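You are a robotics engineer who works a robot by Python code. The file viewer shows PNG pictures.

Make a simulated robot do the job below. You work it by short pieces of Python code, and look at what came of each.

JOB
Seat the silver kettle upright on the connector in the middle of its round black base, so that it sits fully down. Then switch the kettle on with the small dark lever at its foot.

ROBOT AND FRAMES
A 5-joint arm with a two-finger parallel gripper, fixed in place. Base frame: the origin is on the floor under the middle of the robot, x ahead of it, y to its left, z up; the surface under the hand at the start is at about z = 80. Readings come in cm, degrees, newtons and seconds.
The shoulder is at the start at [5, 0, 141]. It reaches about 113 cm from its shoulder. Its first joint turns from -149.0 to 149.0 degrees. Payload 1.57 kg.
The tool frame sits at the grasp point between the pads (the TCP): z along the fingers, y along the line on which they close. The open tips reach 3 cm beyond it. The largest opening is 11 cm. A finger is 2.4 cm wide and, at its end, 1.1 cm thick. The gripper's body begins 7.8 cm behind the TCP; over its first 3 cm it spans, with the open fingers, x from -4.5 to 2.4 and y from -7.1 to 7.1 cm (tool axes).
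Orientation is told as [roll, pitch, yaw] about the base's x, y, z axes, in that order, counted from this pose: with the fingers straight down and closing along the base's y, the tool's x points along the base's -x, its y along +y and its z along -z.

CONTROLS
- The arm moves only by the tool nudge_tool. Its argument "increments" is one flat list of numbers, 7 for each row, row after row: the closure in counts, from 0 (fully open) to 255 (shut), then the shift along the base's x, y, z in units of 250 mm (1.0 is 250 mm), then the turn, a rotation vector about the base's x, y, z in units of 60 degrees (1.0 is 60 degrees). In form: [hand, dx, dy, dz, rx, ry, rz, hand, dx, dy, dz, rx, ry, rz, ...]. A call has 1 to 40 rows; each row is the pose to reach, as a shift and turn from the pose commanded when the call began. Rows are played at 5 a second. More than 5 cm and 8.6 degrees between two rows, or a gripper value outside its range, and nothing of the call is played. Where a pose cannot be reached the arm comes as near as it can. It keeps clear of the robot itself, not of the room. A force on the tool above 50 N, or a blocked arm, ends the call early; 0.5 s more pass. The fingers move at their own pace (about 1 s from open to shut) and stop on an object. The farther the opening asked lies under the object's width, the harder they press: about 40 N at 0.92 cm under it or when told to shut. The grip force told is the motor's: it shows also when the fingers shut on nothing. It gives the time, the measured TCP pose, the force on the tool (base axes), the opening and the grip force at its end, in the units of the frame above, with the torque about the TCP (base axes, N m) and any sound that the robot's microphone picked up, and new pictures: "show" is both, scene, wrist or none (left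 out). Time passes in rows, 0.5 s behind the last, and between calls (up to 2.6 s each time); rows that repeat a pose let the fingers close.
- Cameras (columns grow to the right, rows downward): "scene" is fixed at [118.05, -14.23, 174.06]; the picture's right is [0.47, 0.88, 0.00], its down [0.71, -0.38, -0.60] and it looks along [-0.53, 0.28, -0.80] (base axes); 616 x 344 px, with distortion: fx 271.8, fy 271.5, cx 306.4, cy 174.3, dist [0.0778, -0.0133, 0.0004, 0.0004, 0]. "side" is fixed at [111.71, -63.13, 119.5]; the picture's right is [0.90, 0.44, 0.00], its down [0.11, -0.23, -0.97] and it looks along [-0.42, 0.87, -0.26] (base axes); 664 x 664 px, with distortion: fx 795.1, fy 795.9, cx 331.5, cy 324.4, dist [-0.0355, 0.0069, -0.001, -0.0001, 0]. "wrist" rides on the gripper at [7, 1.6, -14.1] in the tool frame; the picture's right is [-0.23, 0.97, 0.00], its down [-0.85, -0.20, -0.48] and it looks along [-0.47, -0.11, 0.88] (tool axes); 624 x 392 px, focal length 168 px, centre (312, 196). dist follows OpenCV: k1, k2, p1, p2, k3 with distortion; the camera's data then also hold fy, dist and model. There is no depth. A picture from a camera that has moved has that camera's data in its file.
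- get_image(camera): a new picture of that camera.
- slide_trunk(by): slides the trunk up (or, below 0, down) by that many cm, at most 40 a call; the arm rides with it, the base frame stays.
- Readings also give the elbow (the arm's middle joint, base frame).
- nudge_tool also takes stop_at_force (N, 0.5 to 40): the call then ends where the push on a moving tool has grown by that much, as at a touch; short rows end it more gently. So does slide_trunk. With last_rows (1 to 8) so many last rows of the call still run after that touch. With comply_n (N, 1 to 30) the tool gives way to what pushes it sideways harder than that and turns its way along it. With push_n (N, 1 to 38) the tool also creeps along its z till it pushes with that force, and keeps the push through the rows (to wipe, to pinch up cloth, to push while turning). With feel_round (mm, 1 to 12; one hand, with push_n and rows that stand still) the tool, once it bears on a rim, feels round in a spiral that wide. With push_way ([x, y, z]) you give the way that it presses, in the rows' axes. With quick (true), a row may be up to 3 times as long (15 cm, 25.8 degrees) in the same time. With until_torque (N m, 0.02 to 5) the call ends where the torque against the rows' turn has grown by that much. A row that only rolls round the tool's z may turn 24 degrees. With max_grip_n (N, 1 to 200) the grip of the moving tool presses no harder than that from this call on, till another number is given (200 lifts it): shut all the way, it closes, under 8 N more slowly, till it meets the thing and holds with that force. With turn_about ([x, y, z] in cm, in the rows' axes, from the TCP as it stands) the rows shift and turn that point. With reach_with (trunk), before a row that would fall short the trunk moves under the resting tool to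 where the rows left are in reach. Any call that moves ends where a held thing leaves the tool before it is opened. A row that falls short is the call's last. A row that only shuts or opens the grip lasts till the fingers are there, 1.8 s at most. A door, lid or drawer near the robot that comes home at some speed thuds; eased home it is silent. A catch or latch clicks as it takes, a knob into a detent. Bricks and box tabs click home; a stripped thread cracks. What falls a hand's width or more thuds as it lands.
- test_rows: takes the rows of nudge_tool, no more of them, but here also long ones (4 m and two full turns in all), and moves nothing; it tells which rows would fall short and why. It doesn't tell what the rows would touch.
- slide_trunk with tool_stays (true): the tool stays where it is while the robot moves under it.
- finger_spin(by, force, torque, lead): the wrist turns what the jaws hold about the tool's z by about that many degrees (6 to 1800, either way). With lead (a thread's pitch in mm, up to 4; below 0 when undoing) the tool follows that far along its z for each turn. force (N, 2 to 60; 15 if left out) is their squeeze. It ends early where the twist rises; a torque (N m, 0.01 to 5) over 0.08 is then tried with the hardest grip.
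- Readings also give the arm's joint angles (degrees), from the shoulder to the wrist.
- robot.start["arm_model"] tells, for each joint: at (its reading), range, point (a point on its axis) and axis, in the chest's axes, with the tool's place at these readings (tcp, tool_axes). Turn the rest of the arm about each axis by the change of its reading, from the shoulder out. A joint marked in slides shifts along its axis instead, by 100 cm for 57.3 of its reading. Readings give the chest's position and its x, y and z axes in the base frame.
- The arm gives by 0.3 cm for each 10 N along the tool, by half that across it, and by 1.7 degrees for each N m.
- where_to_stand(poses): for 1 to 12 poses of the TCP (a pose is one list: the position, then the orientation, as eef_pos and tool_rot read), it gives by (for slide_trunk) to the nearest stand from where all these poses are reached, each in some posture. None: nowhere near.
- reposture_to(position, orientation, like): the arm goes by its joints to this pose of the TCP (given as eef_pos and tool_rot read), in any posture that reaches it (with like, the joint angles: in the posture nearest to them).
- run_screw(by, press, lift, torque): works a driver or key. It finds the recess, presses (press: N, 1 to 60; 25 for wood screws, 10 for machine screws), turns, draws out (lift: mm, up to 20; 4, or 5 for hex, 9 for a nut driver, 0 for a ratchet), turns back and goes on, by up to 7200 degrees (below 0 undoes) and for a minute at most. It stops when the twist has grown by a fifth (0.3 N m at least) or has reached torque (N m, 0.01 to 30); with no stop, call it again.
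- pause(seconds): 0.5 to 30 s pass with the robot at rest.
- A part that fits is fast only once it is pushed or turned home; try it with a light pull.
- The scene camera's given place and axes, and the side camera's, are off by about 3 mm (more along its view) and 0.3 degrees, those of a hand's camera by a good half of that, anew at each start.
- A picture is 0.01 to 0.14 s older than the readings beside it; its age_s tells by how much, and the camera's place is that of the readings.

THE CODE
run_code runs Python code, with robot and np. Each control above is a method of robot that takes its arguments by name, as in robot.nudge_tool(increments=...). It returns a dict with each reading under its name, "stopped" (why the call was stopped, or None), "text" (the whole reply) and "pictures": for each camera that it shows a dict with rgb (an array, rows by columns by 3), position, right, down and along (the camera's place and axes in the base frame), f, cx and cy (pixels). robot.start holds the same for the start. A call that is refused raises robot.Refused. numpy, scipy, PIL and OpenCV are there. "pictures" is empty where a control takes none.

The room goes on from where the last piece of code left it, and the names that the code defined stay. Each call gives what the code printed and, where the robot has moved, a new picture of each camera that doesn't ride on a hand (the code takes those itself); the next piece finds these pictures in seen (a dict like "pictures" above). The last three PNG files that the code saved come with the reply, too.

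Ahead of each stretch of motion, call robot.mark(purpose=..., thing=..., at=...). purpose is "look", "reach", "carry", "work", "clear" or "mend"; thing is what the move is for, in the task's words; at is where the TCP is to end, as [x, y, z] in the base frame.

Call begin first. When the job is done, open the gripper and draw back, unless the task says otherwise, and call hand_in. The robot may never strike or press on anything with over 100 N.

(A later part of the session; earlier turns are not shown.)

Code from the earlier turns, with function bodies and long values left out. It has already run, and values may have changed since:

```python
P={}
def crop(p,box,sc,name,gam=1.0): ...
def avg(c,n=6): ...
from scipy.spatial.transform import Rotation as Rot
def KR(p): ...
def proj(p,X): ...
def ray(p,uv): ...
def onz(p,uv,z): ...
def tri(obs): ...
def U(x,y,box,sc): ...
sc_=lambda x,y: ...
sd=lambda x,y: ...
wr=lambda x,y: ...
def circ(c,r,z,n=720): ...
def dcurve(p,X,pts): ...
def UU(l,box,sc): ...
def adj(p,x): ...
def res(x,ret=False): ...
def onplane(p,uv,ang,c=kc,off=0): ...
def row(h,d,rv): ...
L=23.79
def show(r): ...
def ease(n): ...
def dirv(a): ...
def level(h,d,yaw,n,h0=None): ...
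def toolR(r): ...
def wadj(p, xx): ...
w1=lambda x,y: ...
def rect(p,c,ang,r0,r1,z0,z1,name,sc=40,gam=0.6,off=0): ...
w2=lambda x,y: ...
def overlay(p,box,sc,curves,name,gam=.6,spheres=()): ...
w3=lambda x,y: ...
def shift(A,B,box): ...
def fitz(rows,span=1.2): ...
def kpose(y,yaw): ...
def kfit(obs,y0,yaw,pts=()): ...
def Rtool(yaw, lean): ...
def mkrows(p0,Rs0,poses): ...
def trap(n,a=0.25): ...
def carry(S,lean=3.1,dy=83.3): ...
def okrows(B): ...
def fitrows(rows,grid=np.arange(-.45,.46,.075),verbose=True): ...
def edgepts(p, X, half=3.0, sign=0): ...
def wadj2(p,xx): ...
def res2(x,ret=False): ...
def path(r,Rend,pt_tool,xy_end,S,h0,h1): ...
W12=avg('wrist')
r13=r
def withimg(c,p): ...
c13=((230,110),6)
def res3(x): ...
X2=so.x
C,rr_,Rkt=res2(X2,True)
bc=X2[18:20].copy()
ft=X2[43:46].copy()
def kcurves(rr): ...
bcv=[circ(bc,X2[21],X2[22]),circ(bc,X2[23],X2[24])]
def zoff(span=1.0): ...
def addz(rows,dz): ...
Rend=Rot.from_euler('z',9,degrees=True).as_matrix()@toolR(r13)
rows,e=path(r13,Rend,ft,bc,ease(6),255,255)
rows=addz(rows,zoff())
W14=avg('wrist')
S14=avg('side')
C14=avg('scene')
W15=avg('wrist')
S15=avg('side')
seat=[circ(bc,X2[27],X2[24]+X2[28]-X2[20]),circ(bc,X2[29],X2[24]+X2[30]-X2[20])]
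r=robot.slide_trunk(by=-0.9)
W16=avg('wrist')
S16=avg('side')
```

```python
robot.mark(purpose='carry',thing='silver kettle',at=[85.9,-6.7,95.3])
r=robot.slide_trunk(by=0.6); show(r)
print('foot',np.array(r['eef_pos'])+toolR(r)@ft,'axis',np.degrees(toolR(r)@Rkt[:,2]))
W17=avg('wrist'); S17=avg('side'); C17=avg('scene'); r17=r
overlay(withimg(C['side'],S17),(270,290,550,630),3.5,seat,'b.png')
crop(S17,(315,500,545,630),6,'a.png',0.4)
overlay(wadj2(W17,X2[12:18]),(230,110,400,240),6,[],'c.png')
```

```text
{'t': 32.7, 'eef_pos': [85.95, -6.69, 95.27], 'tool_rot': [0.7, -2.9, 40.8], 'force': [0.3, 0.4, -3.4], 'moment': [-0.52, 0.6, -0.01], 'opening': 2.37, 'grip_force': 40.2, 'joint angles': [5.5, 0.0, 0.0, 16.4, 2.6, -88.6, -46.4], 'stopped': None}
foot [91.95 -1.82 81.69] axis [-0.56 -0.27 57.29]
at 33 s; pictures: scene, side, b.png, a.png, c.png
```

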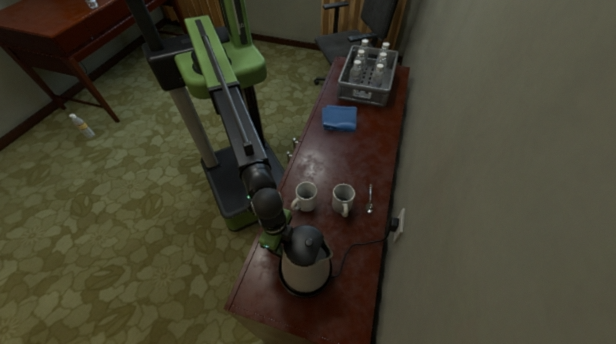

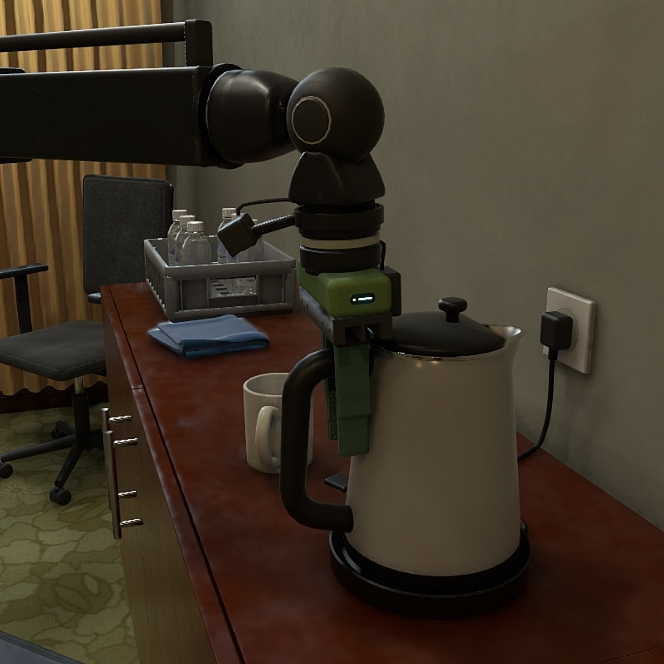

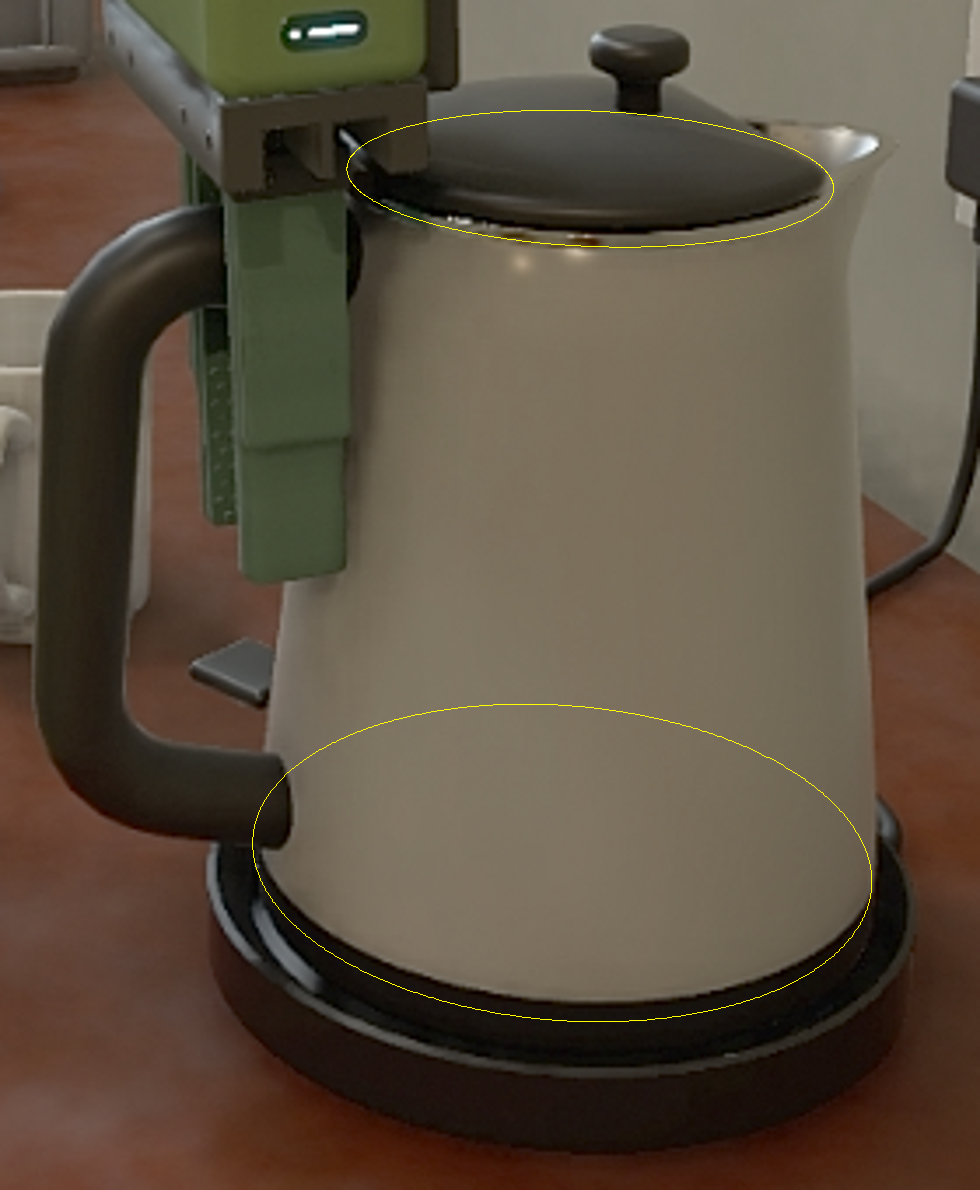

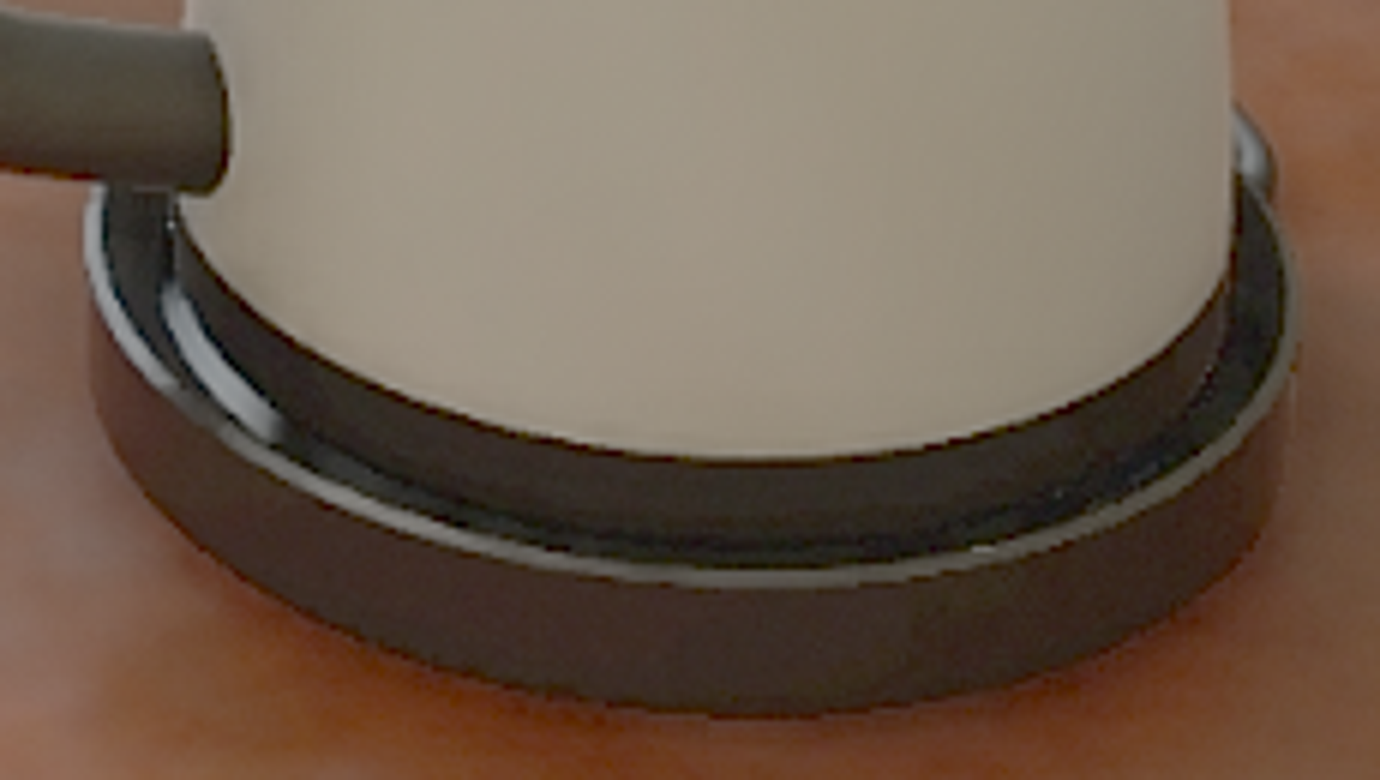

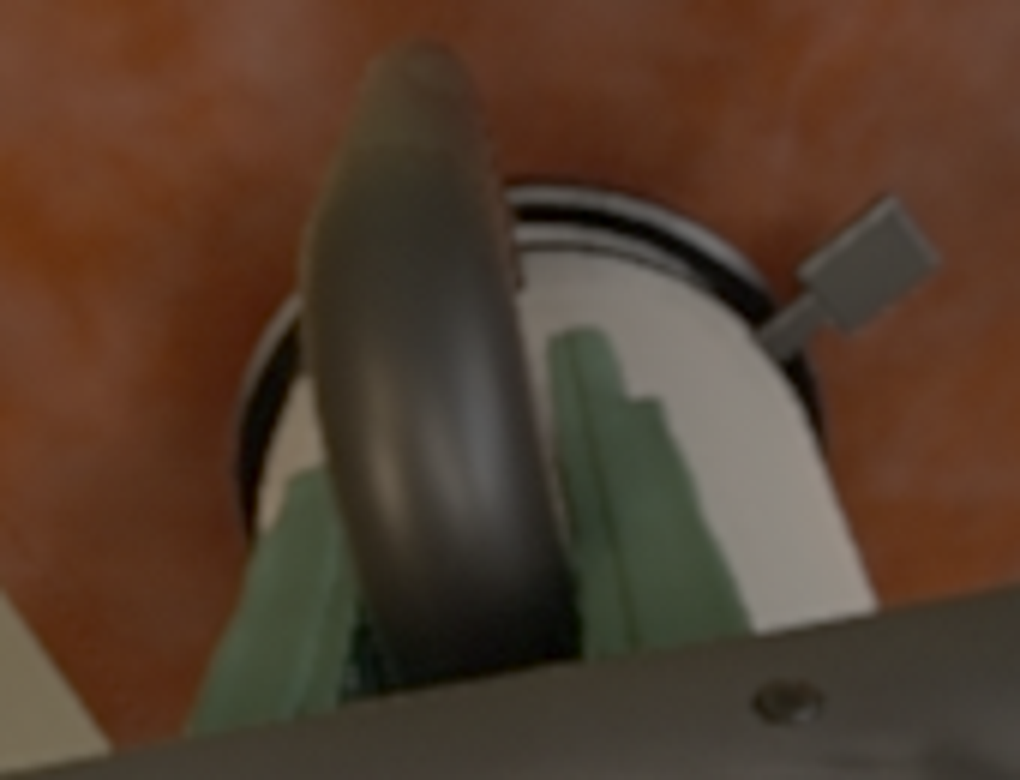

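```python
robot.mark(purpose='clear',thing='silver kettle',at=[85.9,-6.7,95.3])
r=robot.nudge_tool(increments=[140,0,0,0,0,0,0]); show(r)
W18=avg('wrist',10); S18=avg('side',10); C18=avg('scene',10); r18=r
overlay(withimg(C['side'],S18),(270,290,550,630),3.5,seat,'b.png')
crop(S18,(315,500,545,630),6,'a.png',0.4)
overlay(wadj2(W18,X2[12:18]),(230,110,400,240),6,[],'c.png')
print('knob shift',shift(S17,S18,(432,292,474,312)))
```

```text
{'t': 33.8, 'eef_pos': [85.92, -6.68, 95.27], 'tool_rot': [0.9, -2.8, 40.9], 'force': [-1.2, 0.0, 0.4], 'moment': [0.03, 0.04, 0.01], 'opening': 4.95, 'grip_force': 0.0, 'joint angles': [5.5, 0.0, 0.0, 16.4, 2.7, -88.8, -46.4], 'stopped': None}
   mean force: [-0.24, 0.01, -5.43]
   joints allow a turn about the tool's z of: [210.0, -120.0]
knob shift [0.1  0.64]
at 34 s; pictures: scene, side, b.png, a.png, c.png
```

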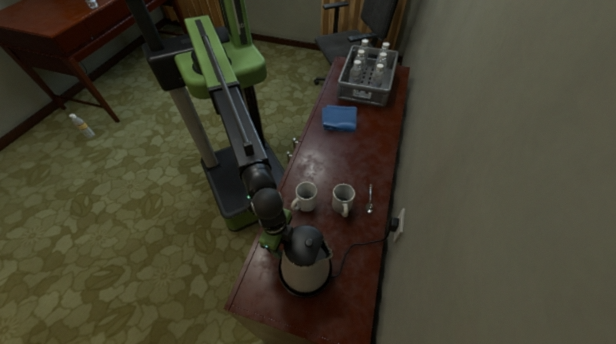

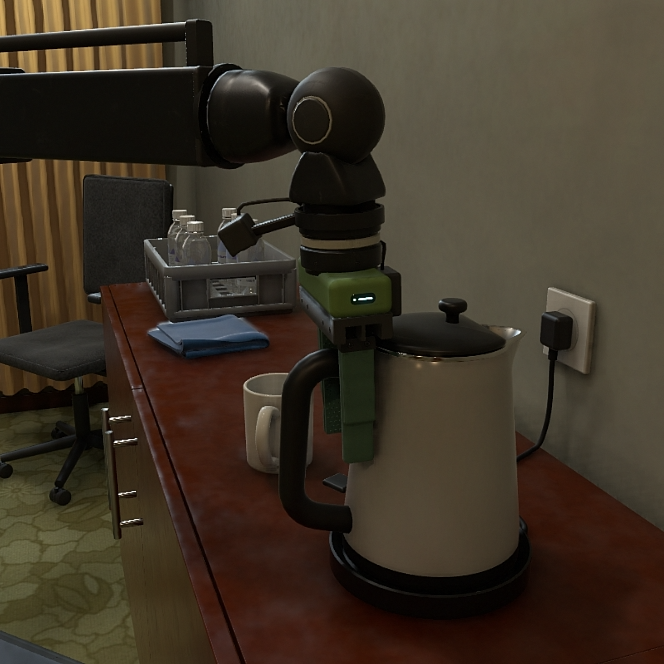

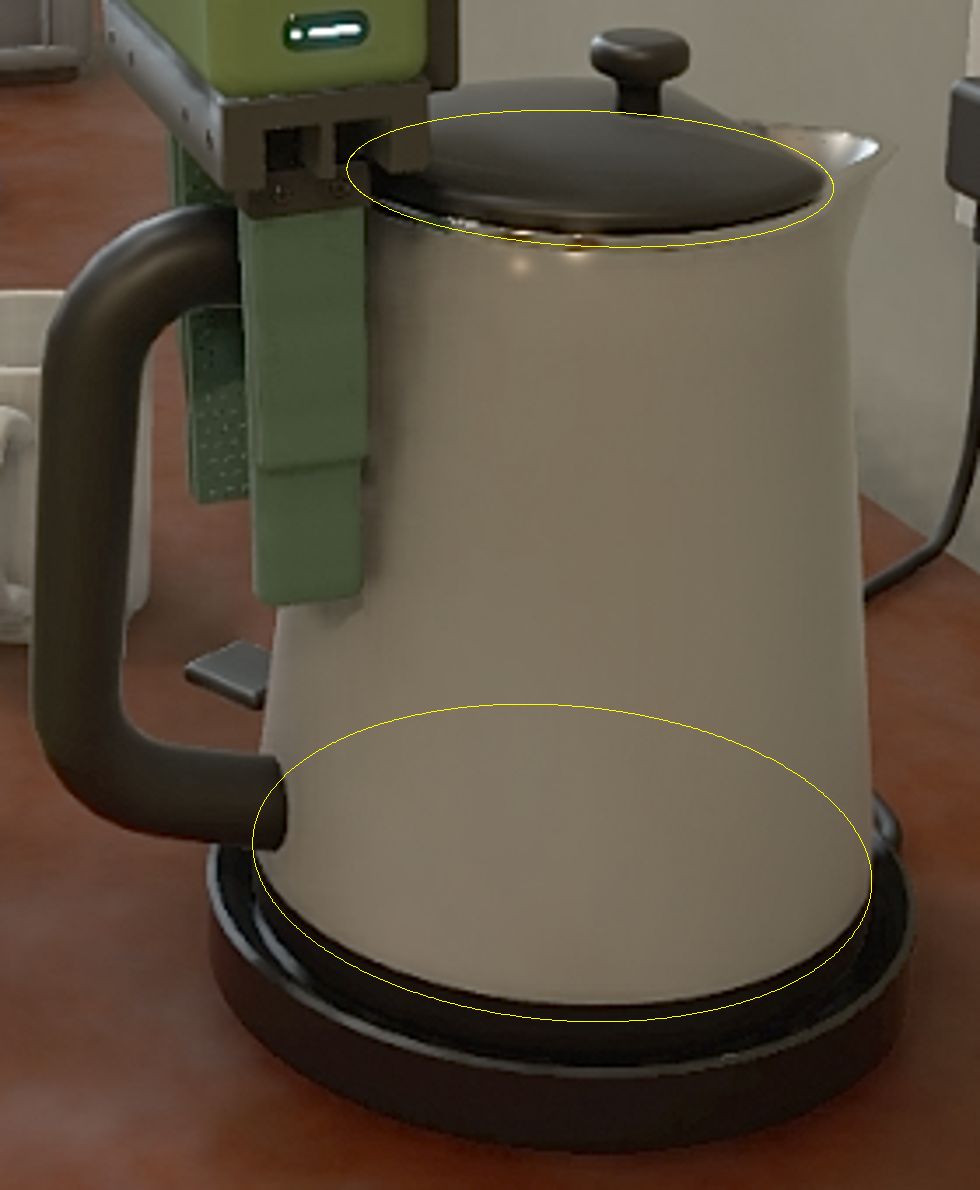

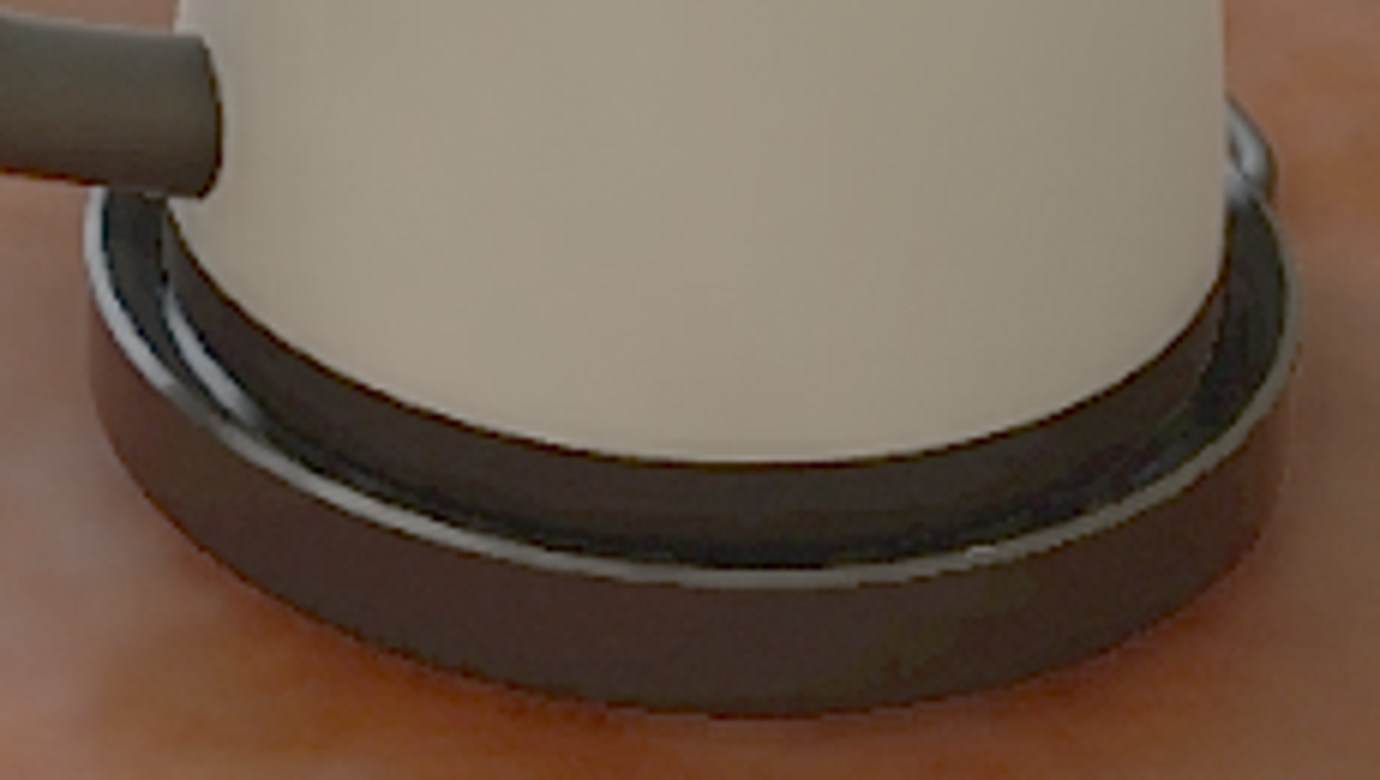

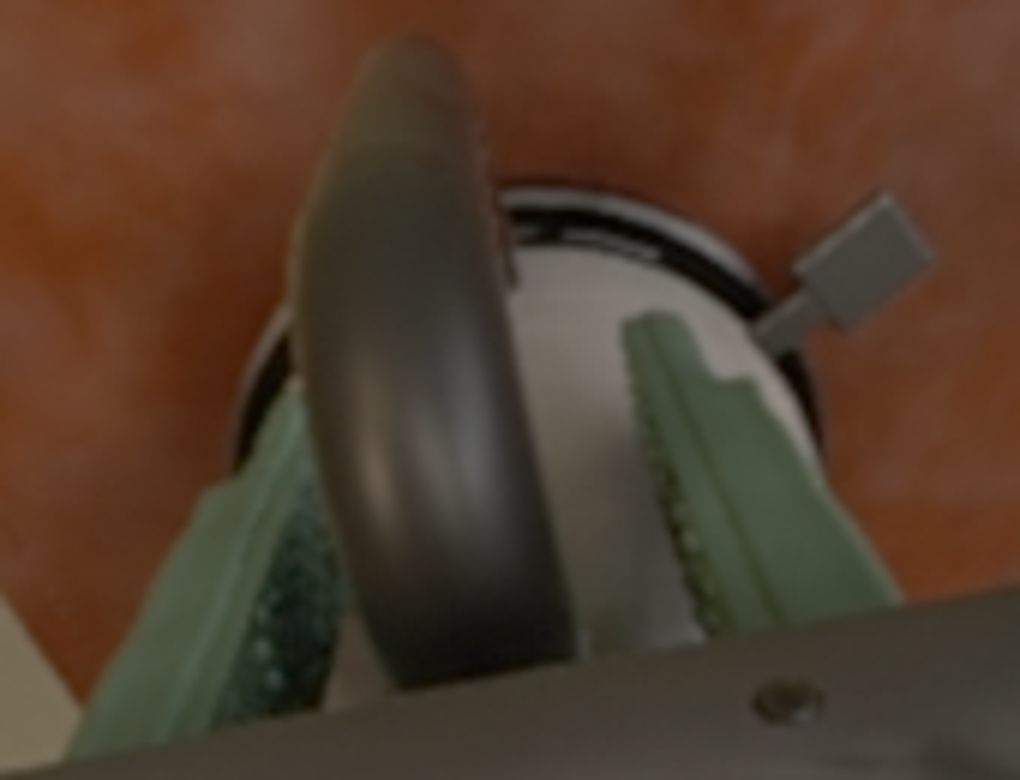

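```python
Ss=withimg(C['side'],S18); Cs=withimg(C['scene'],C18); Ws=wadj2(W18,X2[12:18])
def arc(c,rad,z,a0,a1,n):
    t=np.radians(np.linspace(a0,a1,n)); return np.c_[c[0]+rad*np.cos(t),c[1]+rad*np.sin(t),np.full(n,z)]
hr=X2[28]-X2[20]; hl=X2[30]-X2[20]
ring=edgepts(Ss,arc(bc,7.98,81.6+hr,-145,0,20),3)
rsc=edgepts(Cs,arc(bc,7.98,81.6+hr,-95,45,14),1.5)
b18=((270,290),3.5)
y=kfit([(Ss,7.98,hr,ring),(Cs,7.98,hr,rsc),(Ws,7.98,hr,UU([(540,247),(600,252),(660,270),(720,304)],*c13)),(Ss,5.84,hl,UU([(420,207),(520,226),(620,233),(720,227),(790,210)],*b18))],[91.8,-1.8,81.6,0,0],41,
       pts=[(Ss,(1.33,0,22.54),U(640,39,*b18))])
print('kettle',y,'base',bc)
cs=[]
for s_,w_ in [((186,668),(886,190)),((243,643),(936,253)),((255,698),(793,268))]:
    X,e=tri([(Ss,U(*s_,*b18)),(Ws,U(*w_,*c13))]); d=X[:2]-bc; cs.append(X); print(X,e,np.hypot(*d),np.degrees(np.arctan2(d[1],d[0])))
pc=(cs[1]+cs[2])/2; d=pc[:2]-bc; print('paddle',pc,np.hypot(*d),np.degrees(np.arctan2(d[1],d[0])))
print(onz(Ws,U(864,260,*c13),pc[2]))
W12a=wadj2(W12,X2[12:18])
print('mug1',onz(W12a,w3(935,398),89.5),'handle',onz(W12a,w3(732,395),85),'mug2',onz(W12a,w3(1048,643),89.5),onz(W12a,w3(890,715),85))
crop(C18,(265,205,350,305),9,'a.png',.5)
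```

```text
res [-0.26 -0.24 -0.11 -0.17 -0.21 -0.04 -0.26 -0.36 -0.33 -0.39 -0.42 -0.34  0.07  0.    0.15  0.42  0.6   0.58  0.44  0.35  0.56  0.27  0.48  0.48
  0.48  0.37  0.25  0.23  0.3   0.27  1.08  1.06  0.96  0.93  0.31  0.04  0.34  0.47  0.32  0.5   0.84]
sd [0.03 0.05 0.06 0.26 0.15]
kettle [91.73 -1.76 81.55  0.48  0.11] base [91.8  -1.81]
[79.39  1.12 83.65] [array([-1.2,  0.4]), array([-0. ,  0.9])] 12.746959638558518 166.67395119214612
[80.08  3.37 83.56] [array([-1.7,  0.7]), array([0. , 1.3])] 12.815149998238782 156.11553017210912
[82.01  0.23 83.7 ] [array([-1. ,  0.4]), array([0. , 0.7])] 9.997651544478808 168.18074776546084
paddle [81.04  1.8  83.63] 11.344201049669438 161.40035774131402
[80.92  1.68 83.63]
mug1 [68.88 10.35 89.5 ] handle [71.25  3.3  85.  ] mug2 [76.02 21.95 89.5 ] [83.12 19.64 85.  ]
at 34 s; pictures: a.png
```

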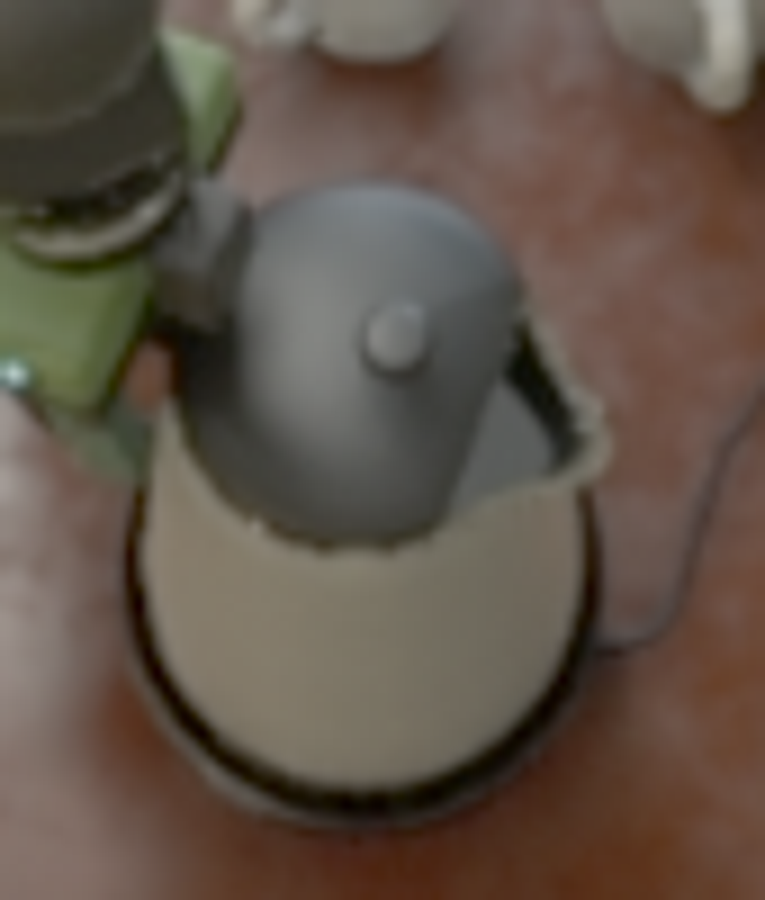

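```python
from scipy.interpolate import PchipInterpolator
kc2=np.array([91.75,-1.78]); p0=np.array(r18['eef_pos']); Rs=toolR(r18)
d=p0[:2]-kc2; r0_=np.hypot(*d); a0=np.degrees(np.arctan2(d[1],d[0]))%360; print(r0_,a0)
lean=12; a1=161.6
r1=11.95-1.15*np.cos(np.radians(lean))+3*np.sin(np.radians(lean))
N=15
rr=[8.4,10.6,13.4,15.6,16.6,16.9,16.8,16.2,15.1,13.9,12.8,12.1,11.7,11.5,r1]
fa=np.r_[0,0,0,trap(12,.35)]
hh=[140,140,140,140,190,240]+[255]*9
Rerr=Rot.from_matrix(Rs@Rtool(40.9,2.8).T).as_rotvec()
ps=[]
for i in range(N):
    a=a0+(a1-a0)*fa[i]; Rm=Rot.from_rotvec(Rerr*(1-fa[i])).as_matrix()@Rtool(40.9+(a1-180-40.9)*fa[i],2.8+(lean-2.8)*fa[i])
    ps.append((hh[i],kc2+rr[i]*dirv(a),Rm))
rows=mkrows(p0,Rs,ps)
hp=np.array([(6.3,18),(10,18),(12,17),(12.7,15),(12.7,6),(11.5,4),(8,3)]); tt=np.linspace(0,6,80)
Hh=np.array([np.r_[kc2+np.interp(t,range(7),hp[:,0])*dirv(221),81.55+np.interp(t,range(7),hp[:,1])] for t in tt])
prev=(140,p0[:2],Rs)
for i,(h,xy,Rm) in enumerate(ps):
    out=[]
    for hq in (h,hh[max(0,i-2)]):
        o=11*(1-hq/255)/2
        F=np.array([[x_,sg*(o+y_),z_] for x_ in(-1.3,0,1.3) for y_ in(0,.9,1.8) for sg in(-1,1) for z_ in np.linspace(-7.8,3,12)])@Rm.T+np.r_[xy,p0[2]+L*(Rm[2,2]-Rs[2,2])]
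        out.append(np.min(np.linalg.norm(F[:,None]-Hh[None],axis=2))-1.2)
    print(i+1,h,xy,'clear',np.round(out,1),'step',round(np.linalg.norm(xy-prev[1]),1),round(np.degrees(Rot.from_matrix(Rm@prev[2].T).magnitude()),1)); prev=(h,xy,Rm)
rows=addz(rows,zoff()); print(robot.test_rows(increments=rows)['text'])
```

```text
7.615700886983415 220.04638919129434
1 140 [85.32 -7.18] clear [1.2 1.2] step 0.8 0.0
2 140 [83.64 -8.6 ] clear [1.2 1.2] step 2.2 0.0
3 140 [ 81.49 -10.4 ] clear [1.1 1.1] step 2.8 0.0
4 140 [ 79.65 -11.63] clear [1.3 1.3] step 2.2 0.9
5 190 [ 78.4  -11.65] clear [1.3 1.6] step 1.3 2.7
6 240 [ 77.42 -10.74] clear [1.6 1.7] step 1.3 4.6
7 255 [76.62 -9.09] clear [2.2 1.8] step 1.8 6.4
8 255 [76.37 -6.87] clear [3.1 2.8] step 2.2 7.7
9 255 [76.92 -4.62] clear [4. 4.] step 2.3 7.7
10 255 [77.87 -2.59] clear [5.1 5.1] step 2.2 7.7
11 255 [78.98 -0.85] clear [6.1 6.1] step 2.1 7.7
12 255 [79.85  0.4 ] clear [6.6 6.6] step 1.5 6.4
13 255 [80.44  1.22] clear [6.9 6.9] step 1.0 4.6
14 255 [80.78  1.68] clear [7.1 7.1] step 0.6 2.8
15 255 [80.89  1.83] clear [7.2 7.2] step 0.2 0.9
band 8.881784197001252e-16 0.4500000000000013
every row is in reach
at 34 s; pictures: scene, side
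```

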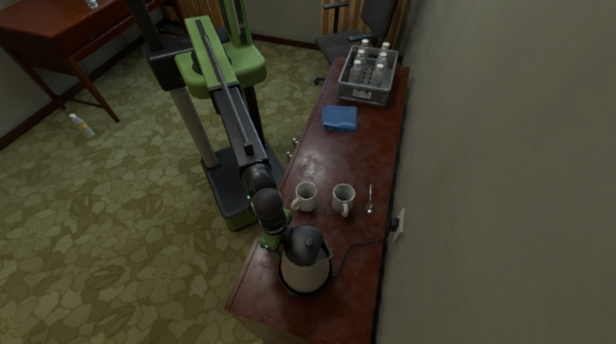

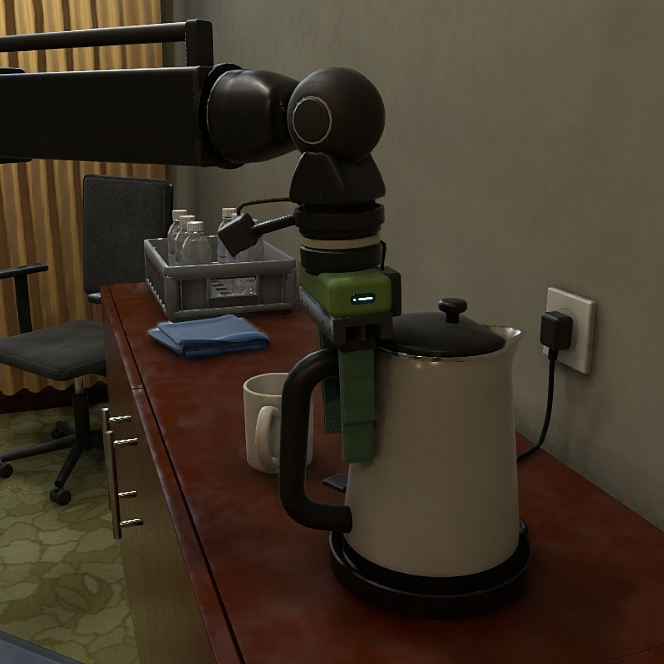

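```python
A=np.array(rows).reshape(-1,7); A[:,0]=[140]*7+[180,220]+[255]*6
robot.mark(purpose='reach',thing="small dark lever at the kettle's foot",at=[80.9,1.8,86.8])
r=robot.nudge_tool(increments=A.ravel().tolist()); show(r)
W19=avg('wrist'); S19=avg('side'); C19=avg('scene'); r19=r
print('knob shift',shift(S18,S19,(432,292,474,312)))
tipc=lambda r:np.array([[a,b_,3] for a,b_ in((1.15,1.1),(1.15,-1.1),(-1.15,-1.1),(-1.15,1.1),(1.15,1.1))])@toolR(r).T+r['eef_pos']
T=tipc(r); print(T); T2=T.copy(); T2[:,2]+=83.62-T[:,2].min()
overlay(wadj2(W19,X2[12:18]),(230,100,400,230),6,[T2],'c.png',gam=.5)
overlay(withimg(C['side'],S19),(250,380,420,550),5,[T,T2],'b.png')
```

```text
{'t': 37.2, 'eef_pos': [81.01, 1.92, 95.61], 'tool_rot': [-0.1, -11.9, -18.3], 'force': [0.1, 0.7, 0.0], 'moment': [0.01, -0.01, 0.03], 'opening': 0.0, 'grip_force': 28.3, 'joint angles': [-2.8, 0.0, 0.0, 11.2, -4.4, -78.9, 21.6], 'stopped': None}
   joints allow a turn about the tool's z of: [150.0, -190.0]
knob shift [-0.16 -0.19]
[[80.87  3.12 92.44]
 [80.18  1.03 92.44]
 [82.32  0.32 92.91]
 [83.01  2.41 92.91]
 [80.87  3.12 92.44]]
at 37 s; pictures: scene, side, c.png, b.png
```

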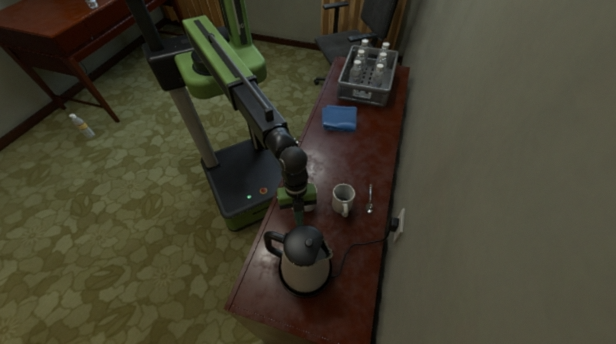

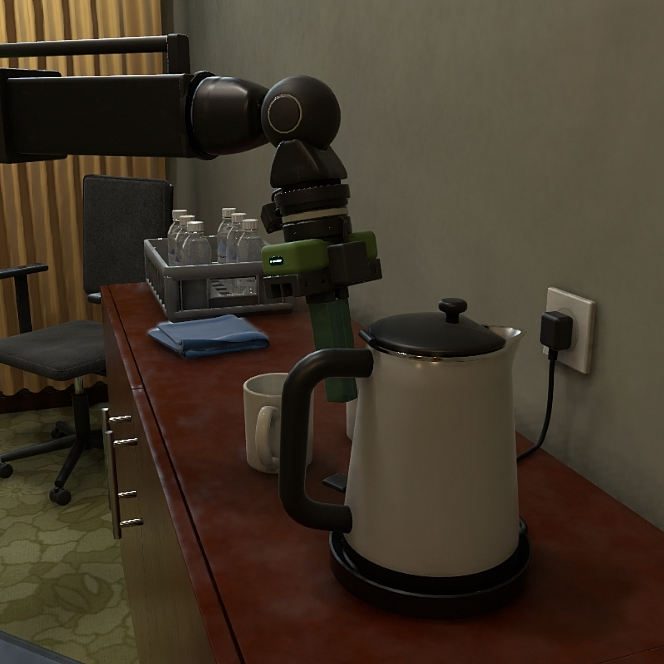

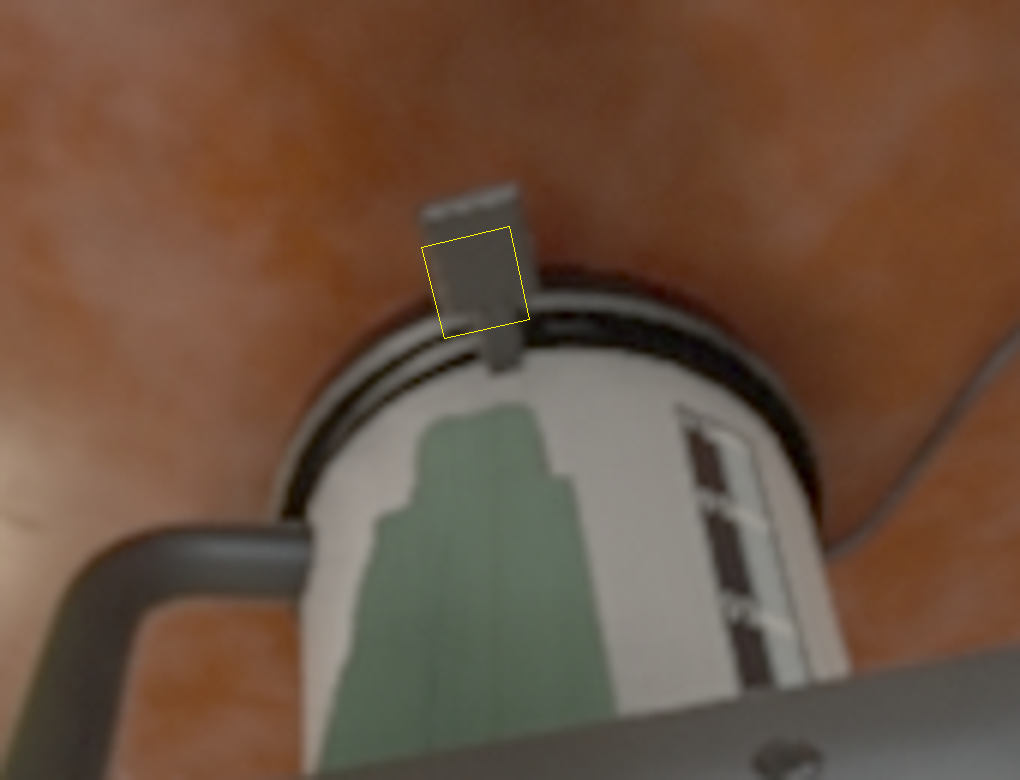

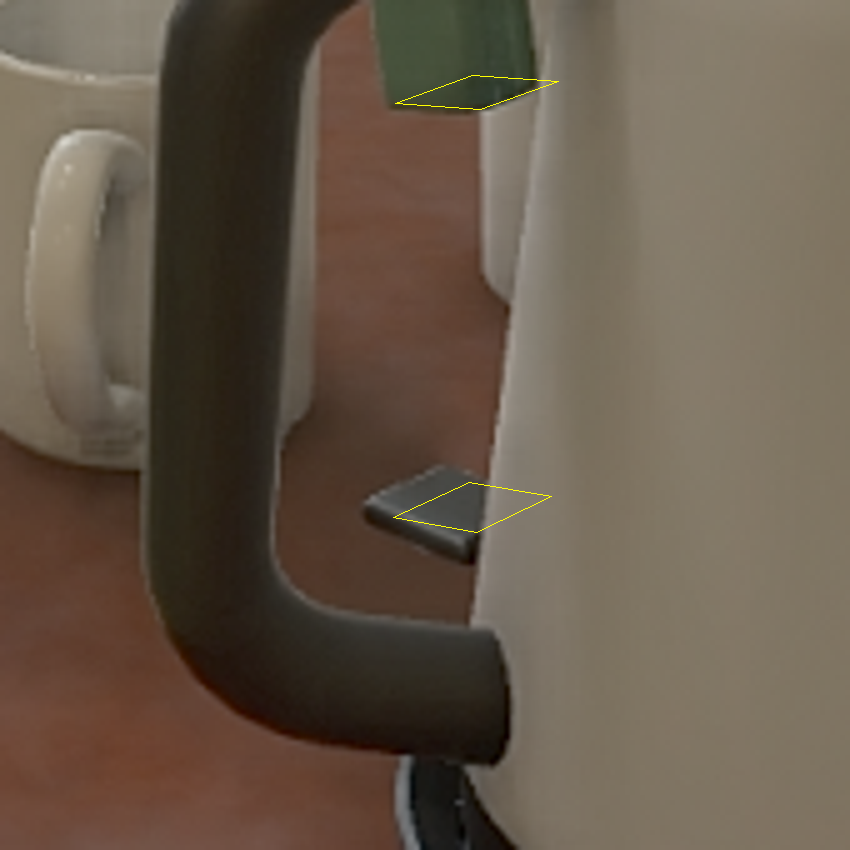

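```python
robot.mark(purpose='reach',thing="small dark lever at the kettle's foot",at=[81.0,1.9,87.5])
r=robot.slide_trunk(by=-8.0); show(r)
if r['stopped'] is None and np.linalg.norm(r['force'])<3:
    robot.mark(purpose='work',thing="small dark lever at the kettle's foot",at=[81.0,1.9,85.4])
    r=robot.slide_trunk(by=-2.3,stop_at_force=7); show(r)
W20=avg('wrist'); S20=avg('side'); C20=avg('scene'); r20=r
print('knob shift',shift(S18,S20,(432,292,474,312))); print(tipc(r)[:2])
crop(W20,(230,100,420,240),6,'c.png',.5)
crop(S20,(250,380,420,550),5,'b.png',.6)
```

```text
{'t': 38.5, 'eef_pos': [80.92, 1.92, 87.57], 'tool_rot': [0.0, -11.9, -18.3], 'force': [-1.0, 0.0, -0.5], 'moment': [-0.01, -0.02, 0.02], 'opening': 0.0, 'grip_force': 28.1, 'joint angles': [-2.8, 0.0, 0.0, 11.1, -4.4, -78.9, 21.5], 'stopped': None}
{'t': 40.3, 'eef_pos': [80.99, 2.0, 86.14], 'tool_rot': [-0.1, -12.3, -18.3], 'force': [0.9, -0.7, 1.0], 'moment': [-0.02, 0.0, -0.01], 'opening': 0.0, 'grip_force': 28.5, 'joint angles': [-2.8, 0.0, 0.0, 11.0, -4.5, -78.5, 21.6], 'stopped': 'the force on the tool changed by as much as was asked; the commanded pose is now the measured one'}
   heard: click
   stopped: the force on the tool changed by as much as was asked; the commanded pose is now the measured one
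knob shift [-0.1  -0.15]
[[80.87  3.19 82.96]
 [80.18  1.1  82.97]]
at 40 s; pictures: scene, side, c.png, b.png
```

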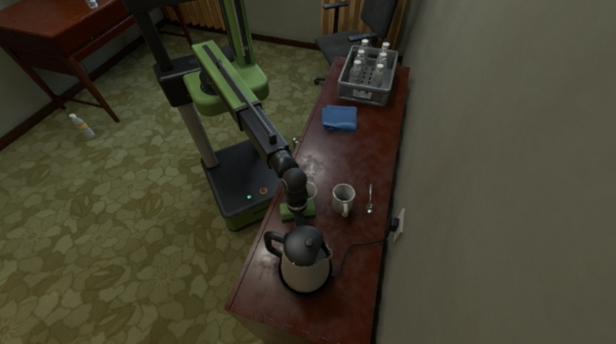

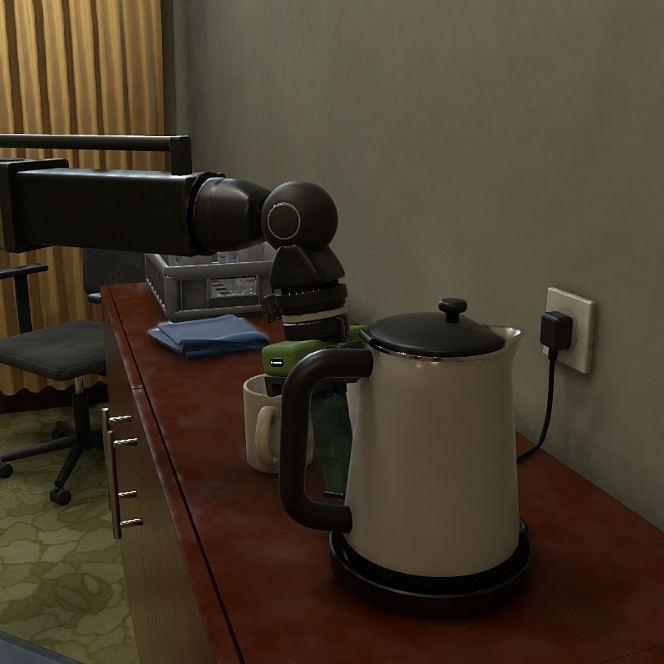

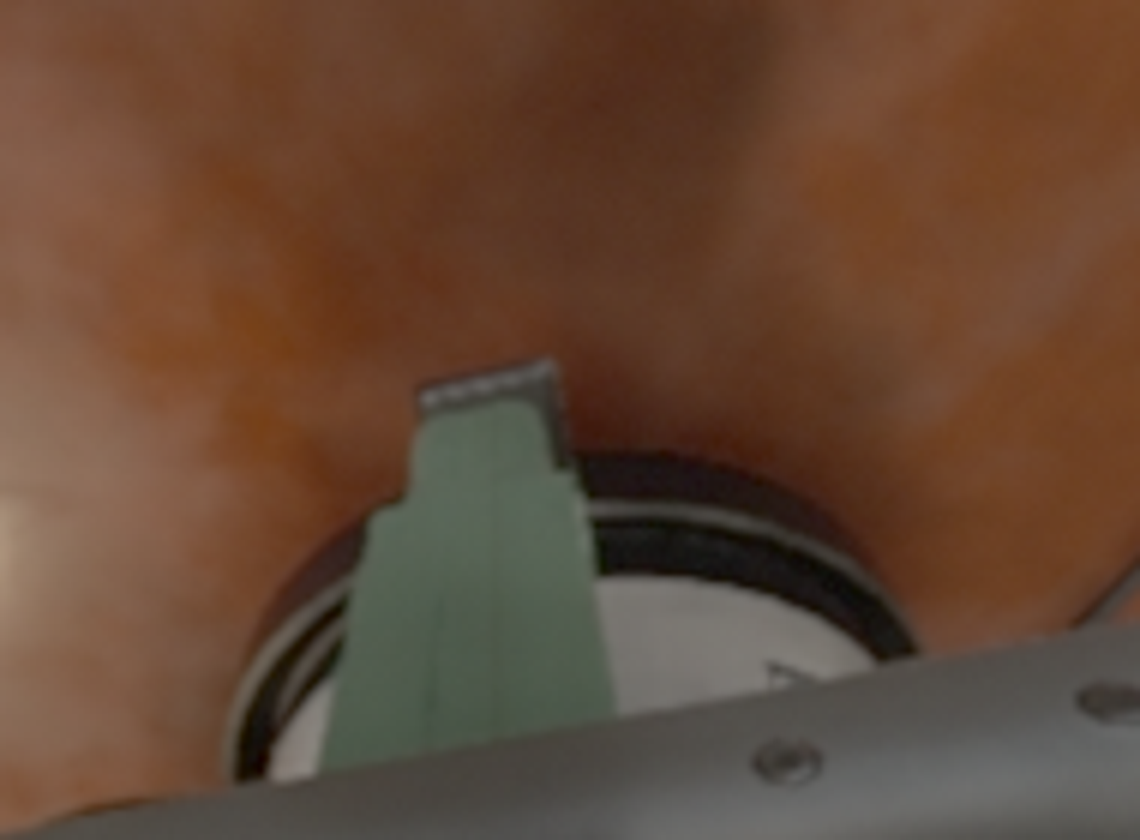

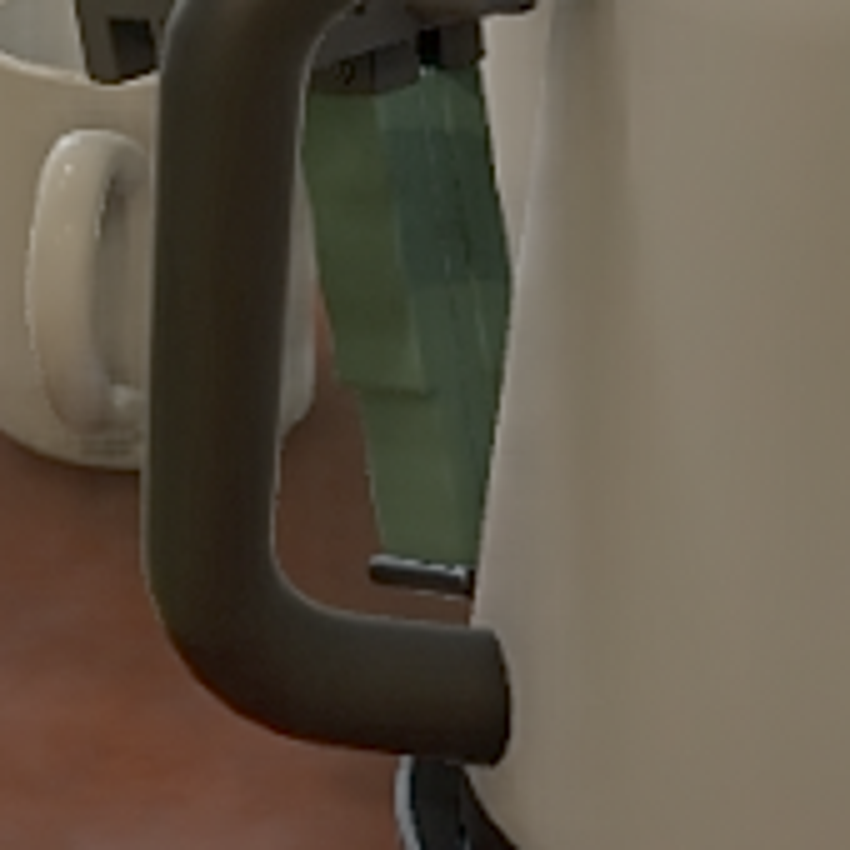

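```python
robot.mark(purpose='clear',thing="small dark lever at the kettle's foot",at=[81.0,2.0,112.0])
r=robot.slide_trunk(by=9.5); show(r)
W21=avg('wrist'); S21=avg('side'); C21=avg('scene'); r21=r
print('knob shift',shift(S18,S21,(432,292,474,312)),'foot',shift(S18,S21,(440,545,525,590)))
crop(W21,(230,100,400,230),6,'c.png',.5)
crop(S21,(250,380,420,550),5,'b.png',.6)
```

```text
{'t': 41.8, 'eef_pos': [80.94, 2.06, 95.71], 'tool_rot': [0.0, -11.9, -18.3], 'force': [-0.3, 0.4, 0.4], 'moment': [0.02, -0.03, 0.02], 'opening': 0.0, 'grip_force': 28.2, 'joint angles': [-2.8, 0.0, 0.0, 11.1, -4.4, -78.9, 21.5], 'stopped': None}
knob shift [-0.16 -0.17] foot [ 0.04 -0.04]
at 42 s; pictures: scene, side, c.png, b.png
```

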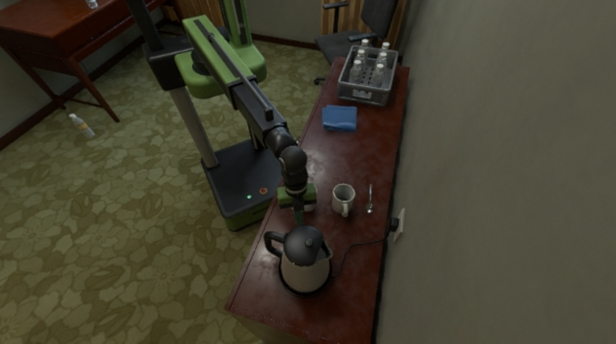

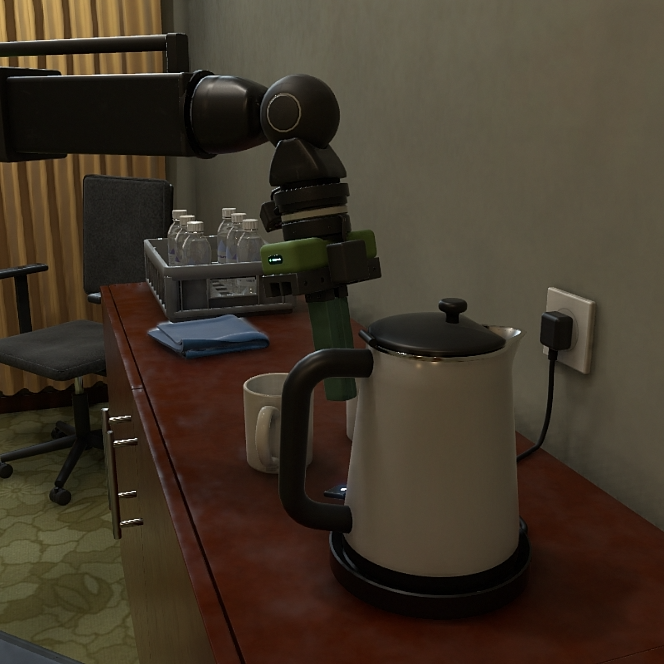

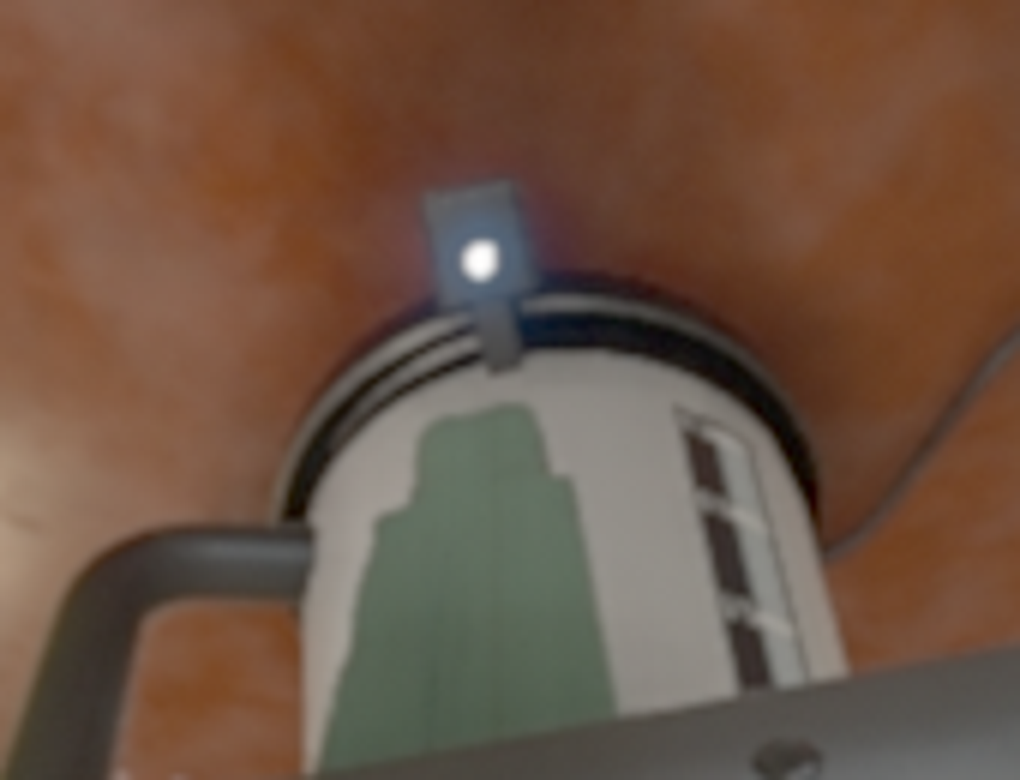

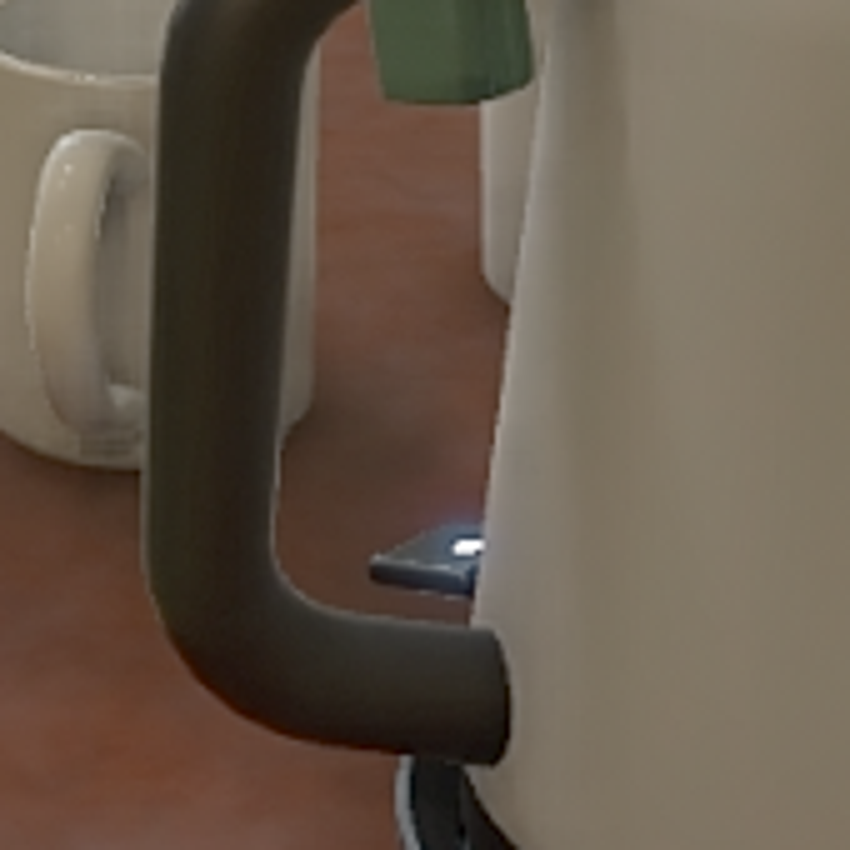

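```python
robot.mark(purpose='clear',thing='silver kettle',at=[71.0,2.0,109.7])
r=robot.slide_trunk(by=14); show(r)
rows=addz(level(0,[-10,0],0,6,h0=200),zoff(.6))
print(robot.test_rows(increments=rows)['text'])
r=robot.nudge_tool(increments=rows); show(r)
S22=avg('side'); C22=avg('scene')
print('kettle',shift(S18,S22,(432,292,474,312)),'mug1',shift(P['side'],S22,(238,370,278,475)),'mug2',shift(P['scene'],C22,(333,180,360,218)),'spoon',shift(P['scene'],C22,(362,180,378,216)),'crate',shift(P['side'],S22,(142,235,205,318)),'cloth',shift(P['side'],S22,(146,320,205,364)))
crop(S22,(130,190,610,640),2.2,'b.png',.6)
```

```text
{'t': 43.9, 'eef_pos': [80.87, 1.96, 109.75], 'tool_rot': [0.0, -11.9, -18.3], 'force': [-0.4, 0.0, 0.3], 'moment': [-0.02, 0.0, -0.03], 'opening': 0.0, 'grip_force': 28.5, 'joint angles': [-2.8, 0.0, 0.0, 11.1, -4.4, -78.9, 21.5], 'stopped': None}
band -0.24999999999999967 0.20000000000000073
every row is in reach
{'t': 45.5, 'eef_pos': [70.79, 2.05, 109.64], 'tool_rot': [0.2, -11.9, -18.3], 'force': [-0.2, -0.3, -0.1], 'moment': [0.0, 0.0, 0.03], 'opening': 10.98, 'grip_force': 0.0, 'joint angles': [-3.2, 0.0, 0.0, 5.3, -4.2, -78.9, 21.9], 'stopped': None}
   joints allow a turn about the tool's z of: [150.0, -190.0]
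kettle [ 0.02 -0.06] mug1 [-0.01 -0.22] mug2 [ 0.08 -0.24] spoon [-0.05  0.09] crate [-0.19 -0.03] cloth [-0.3  -0.07]
at 45 s; pictures: scene, side, b.png
```

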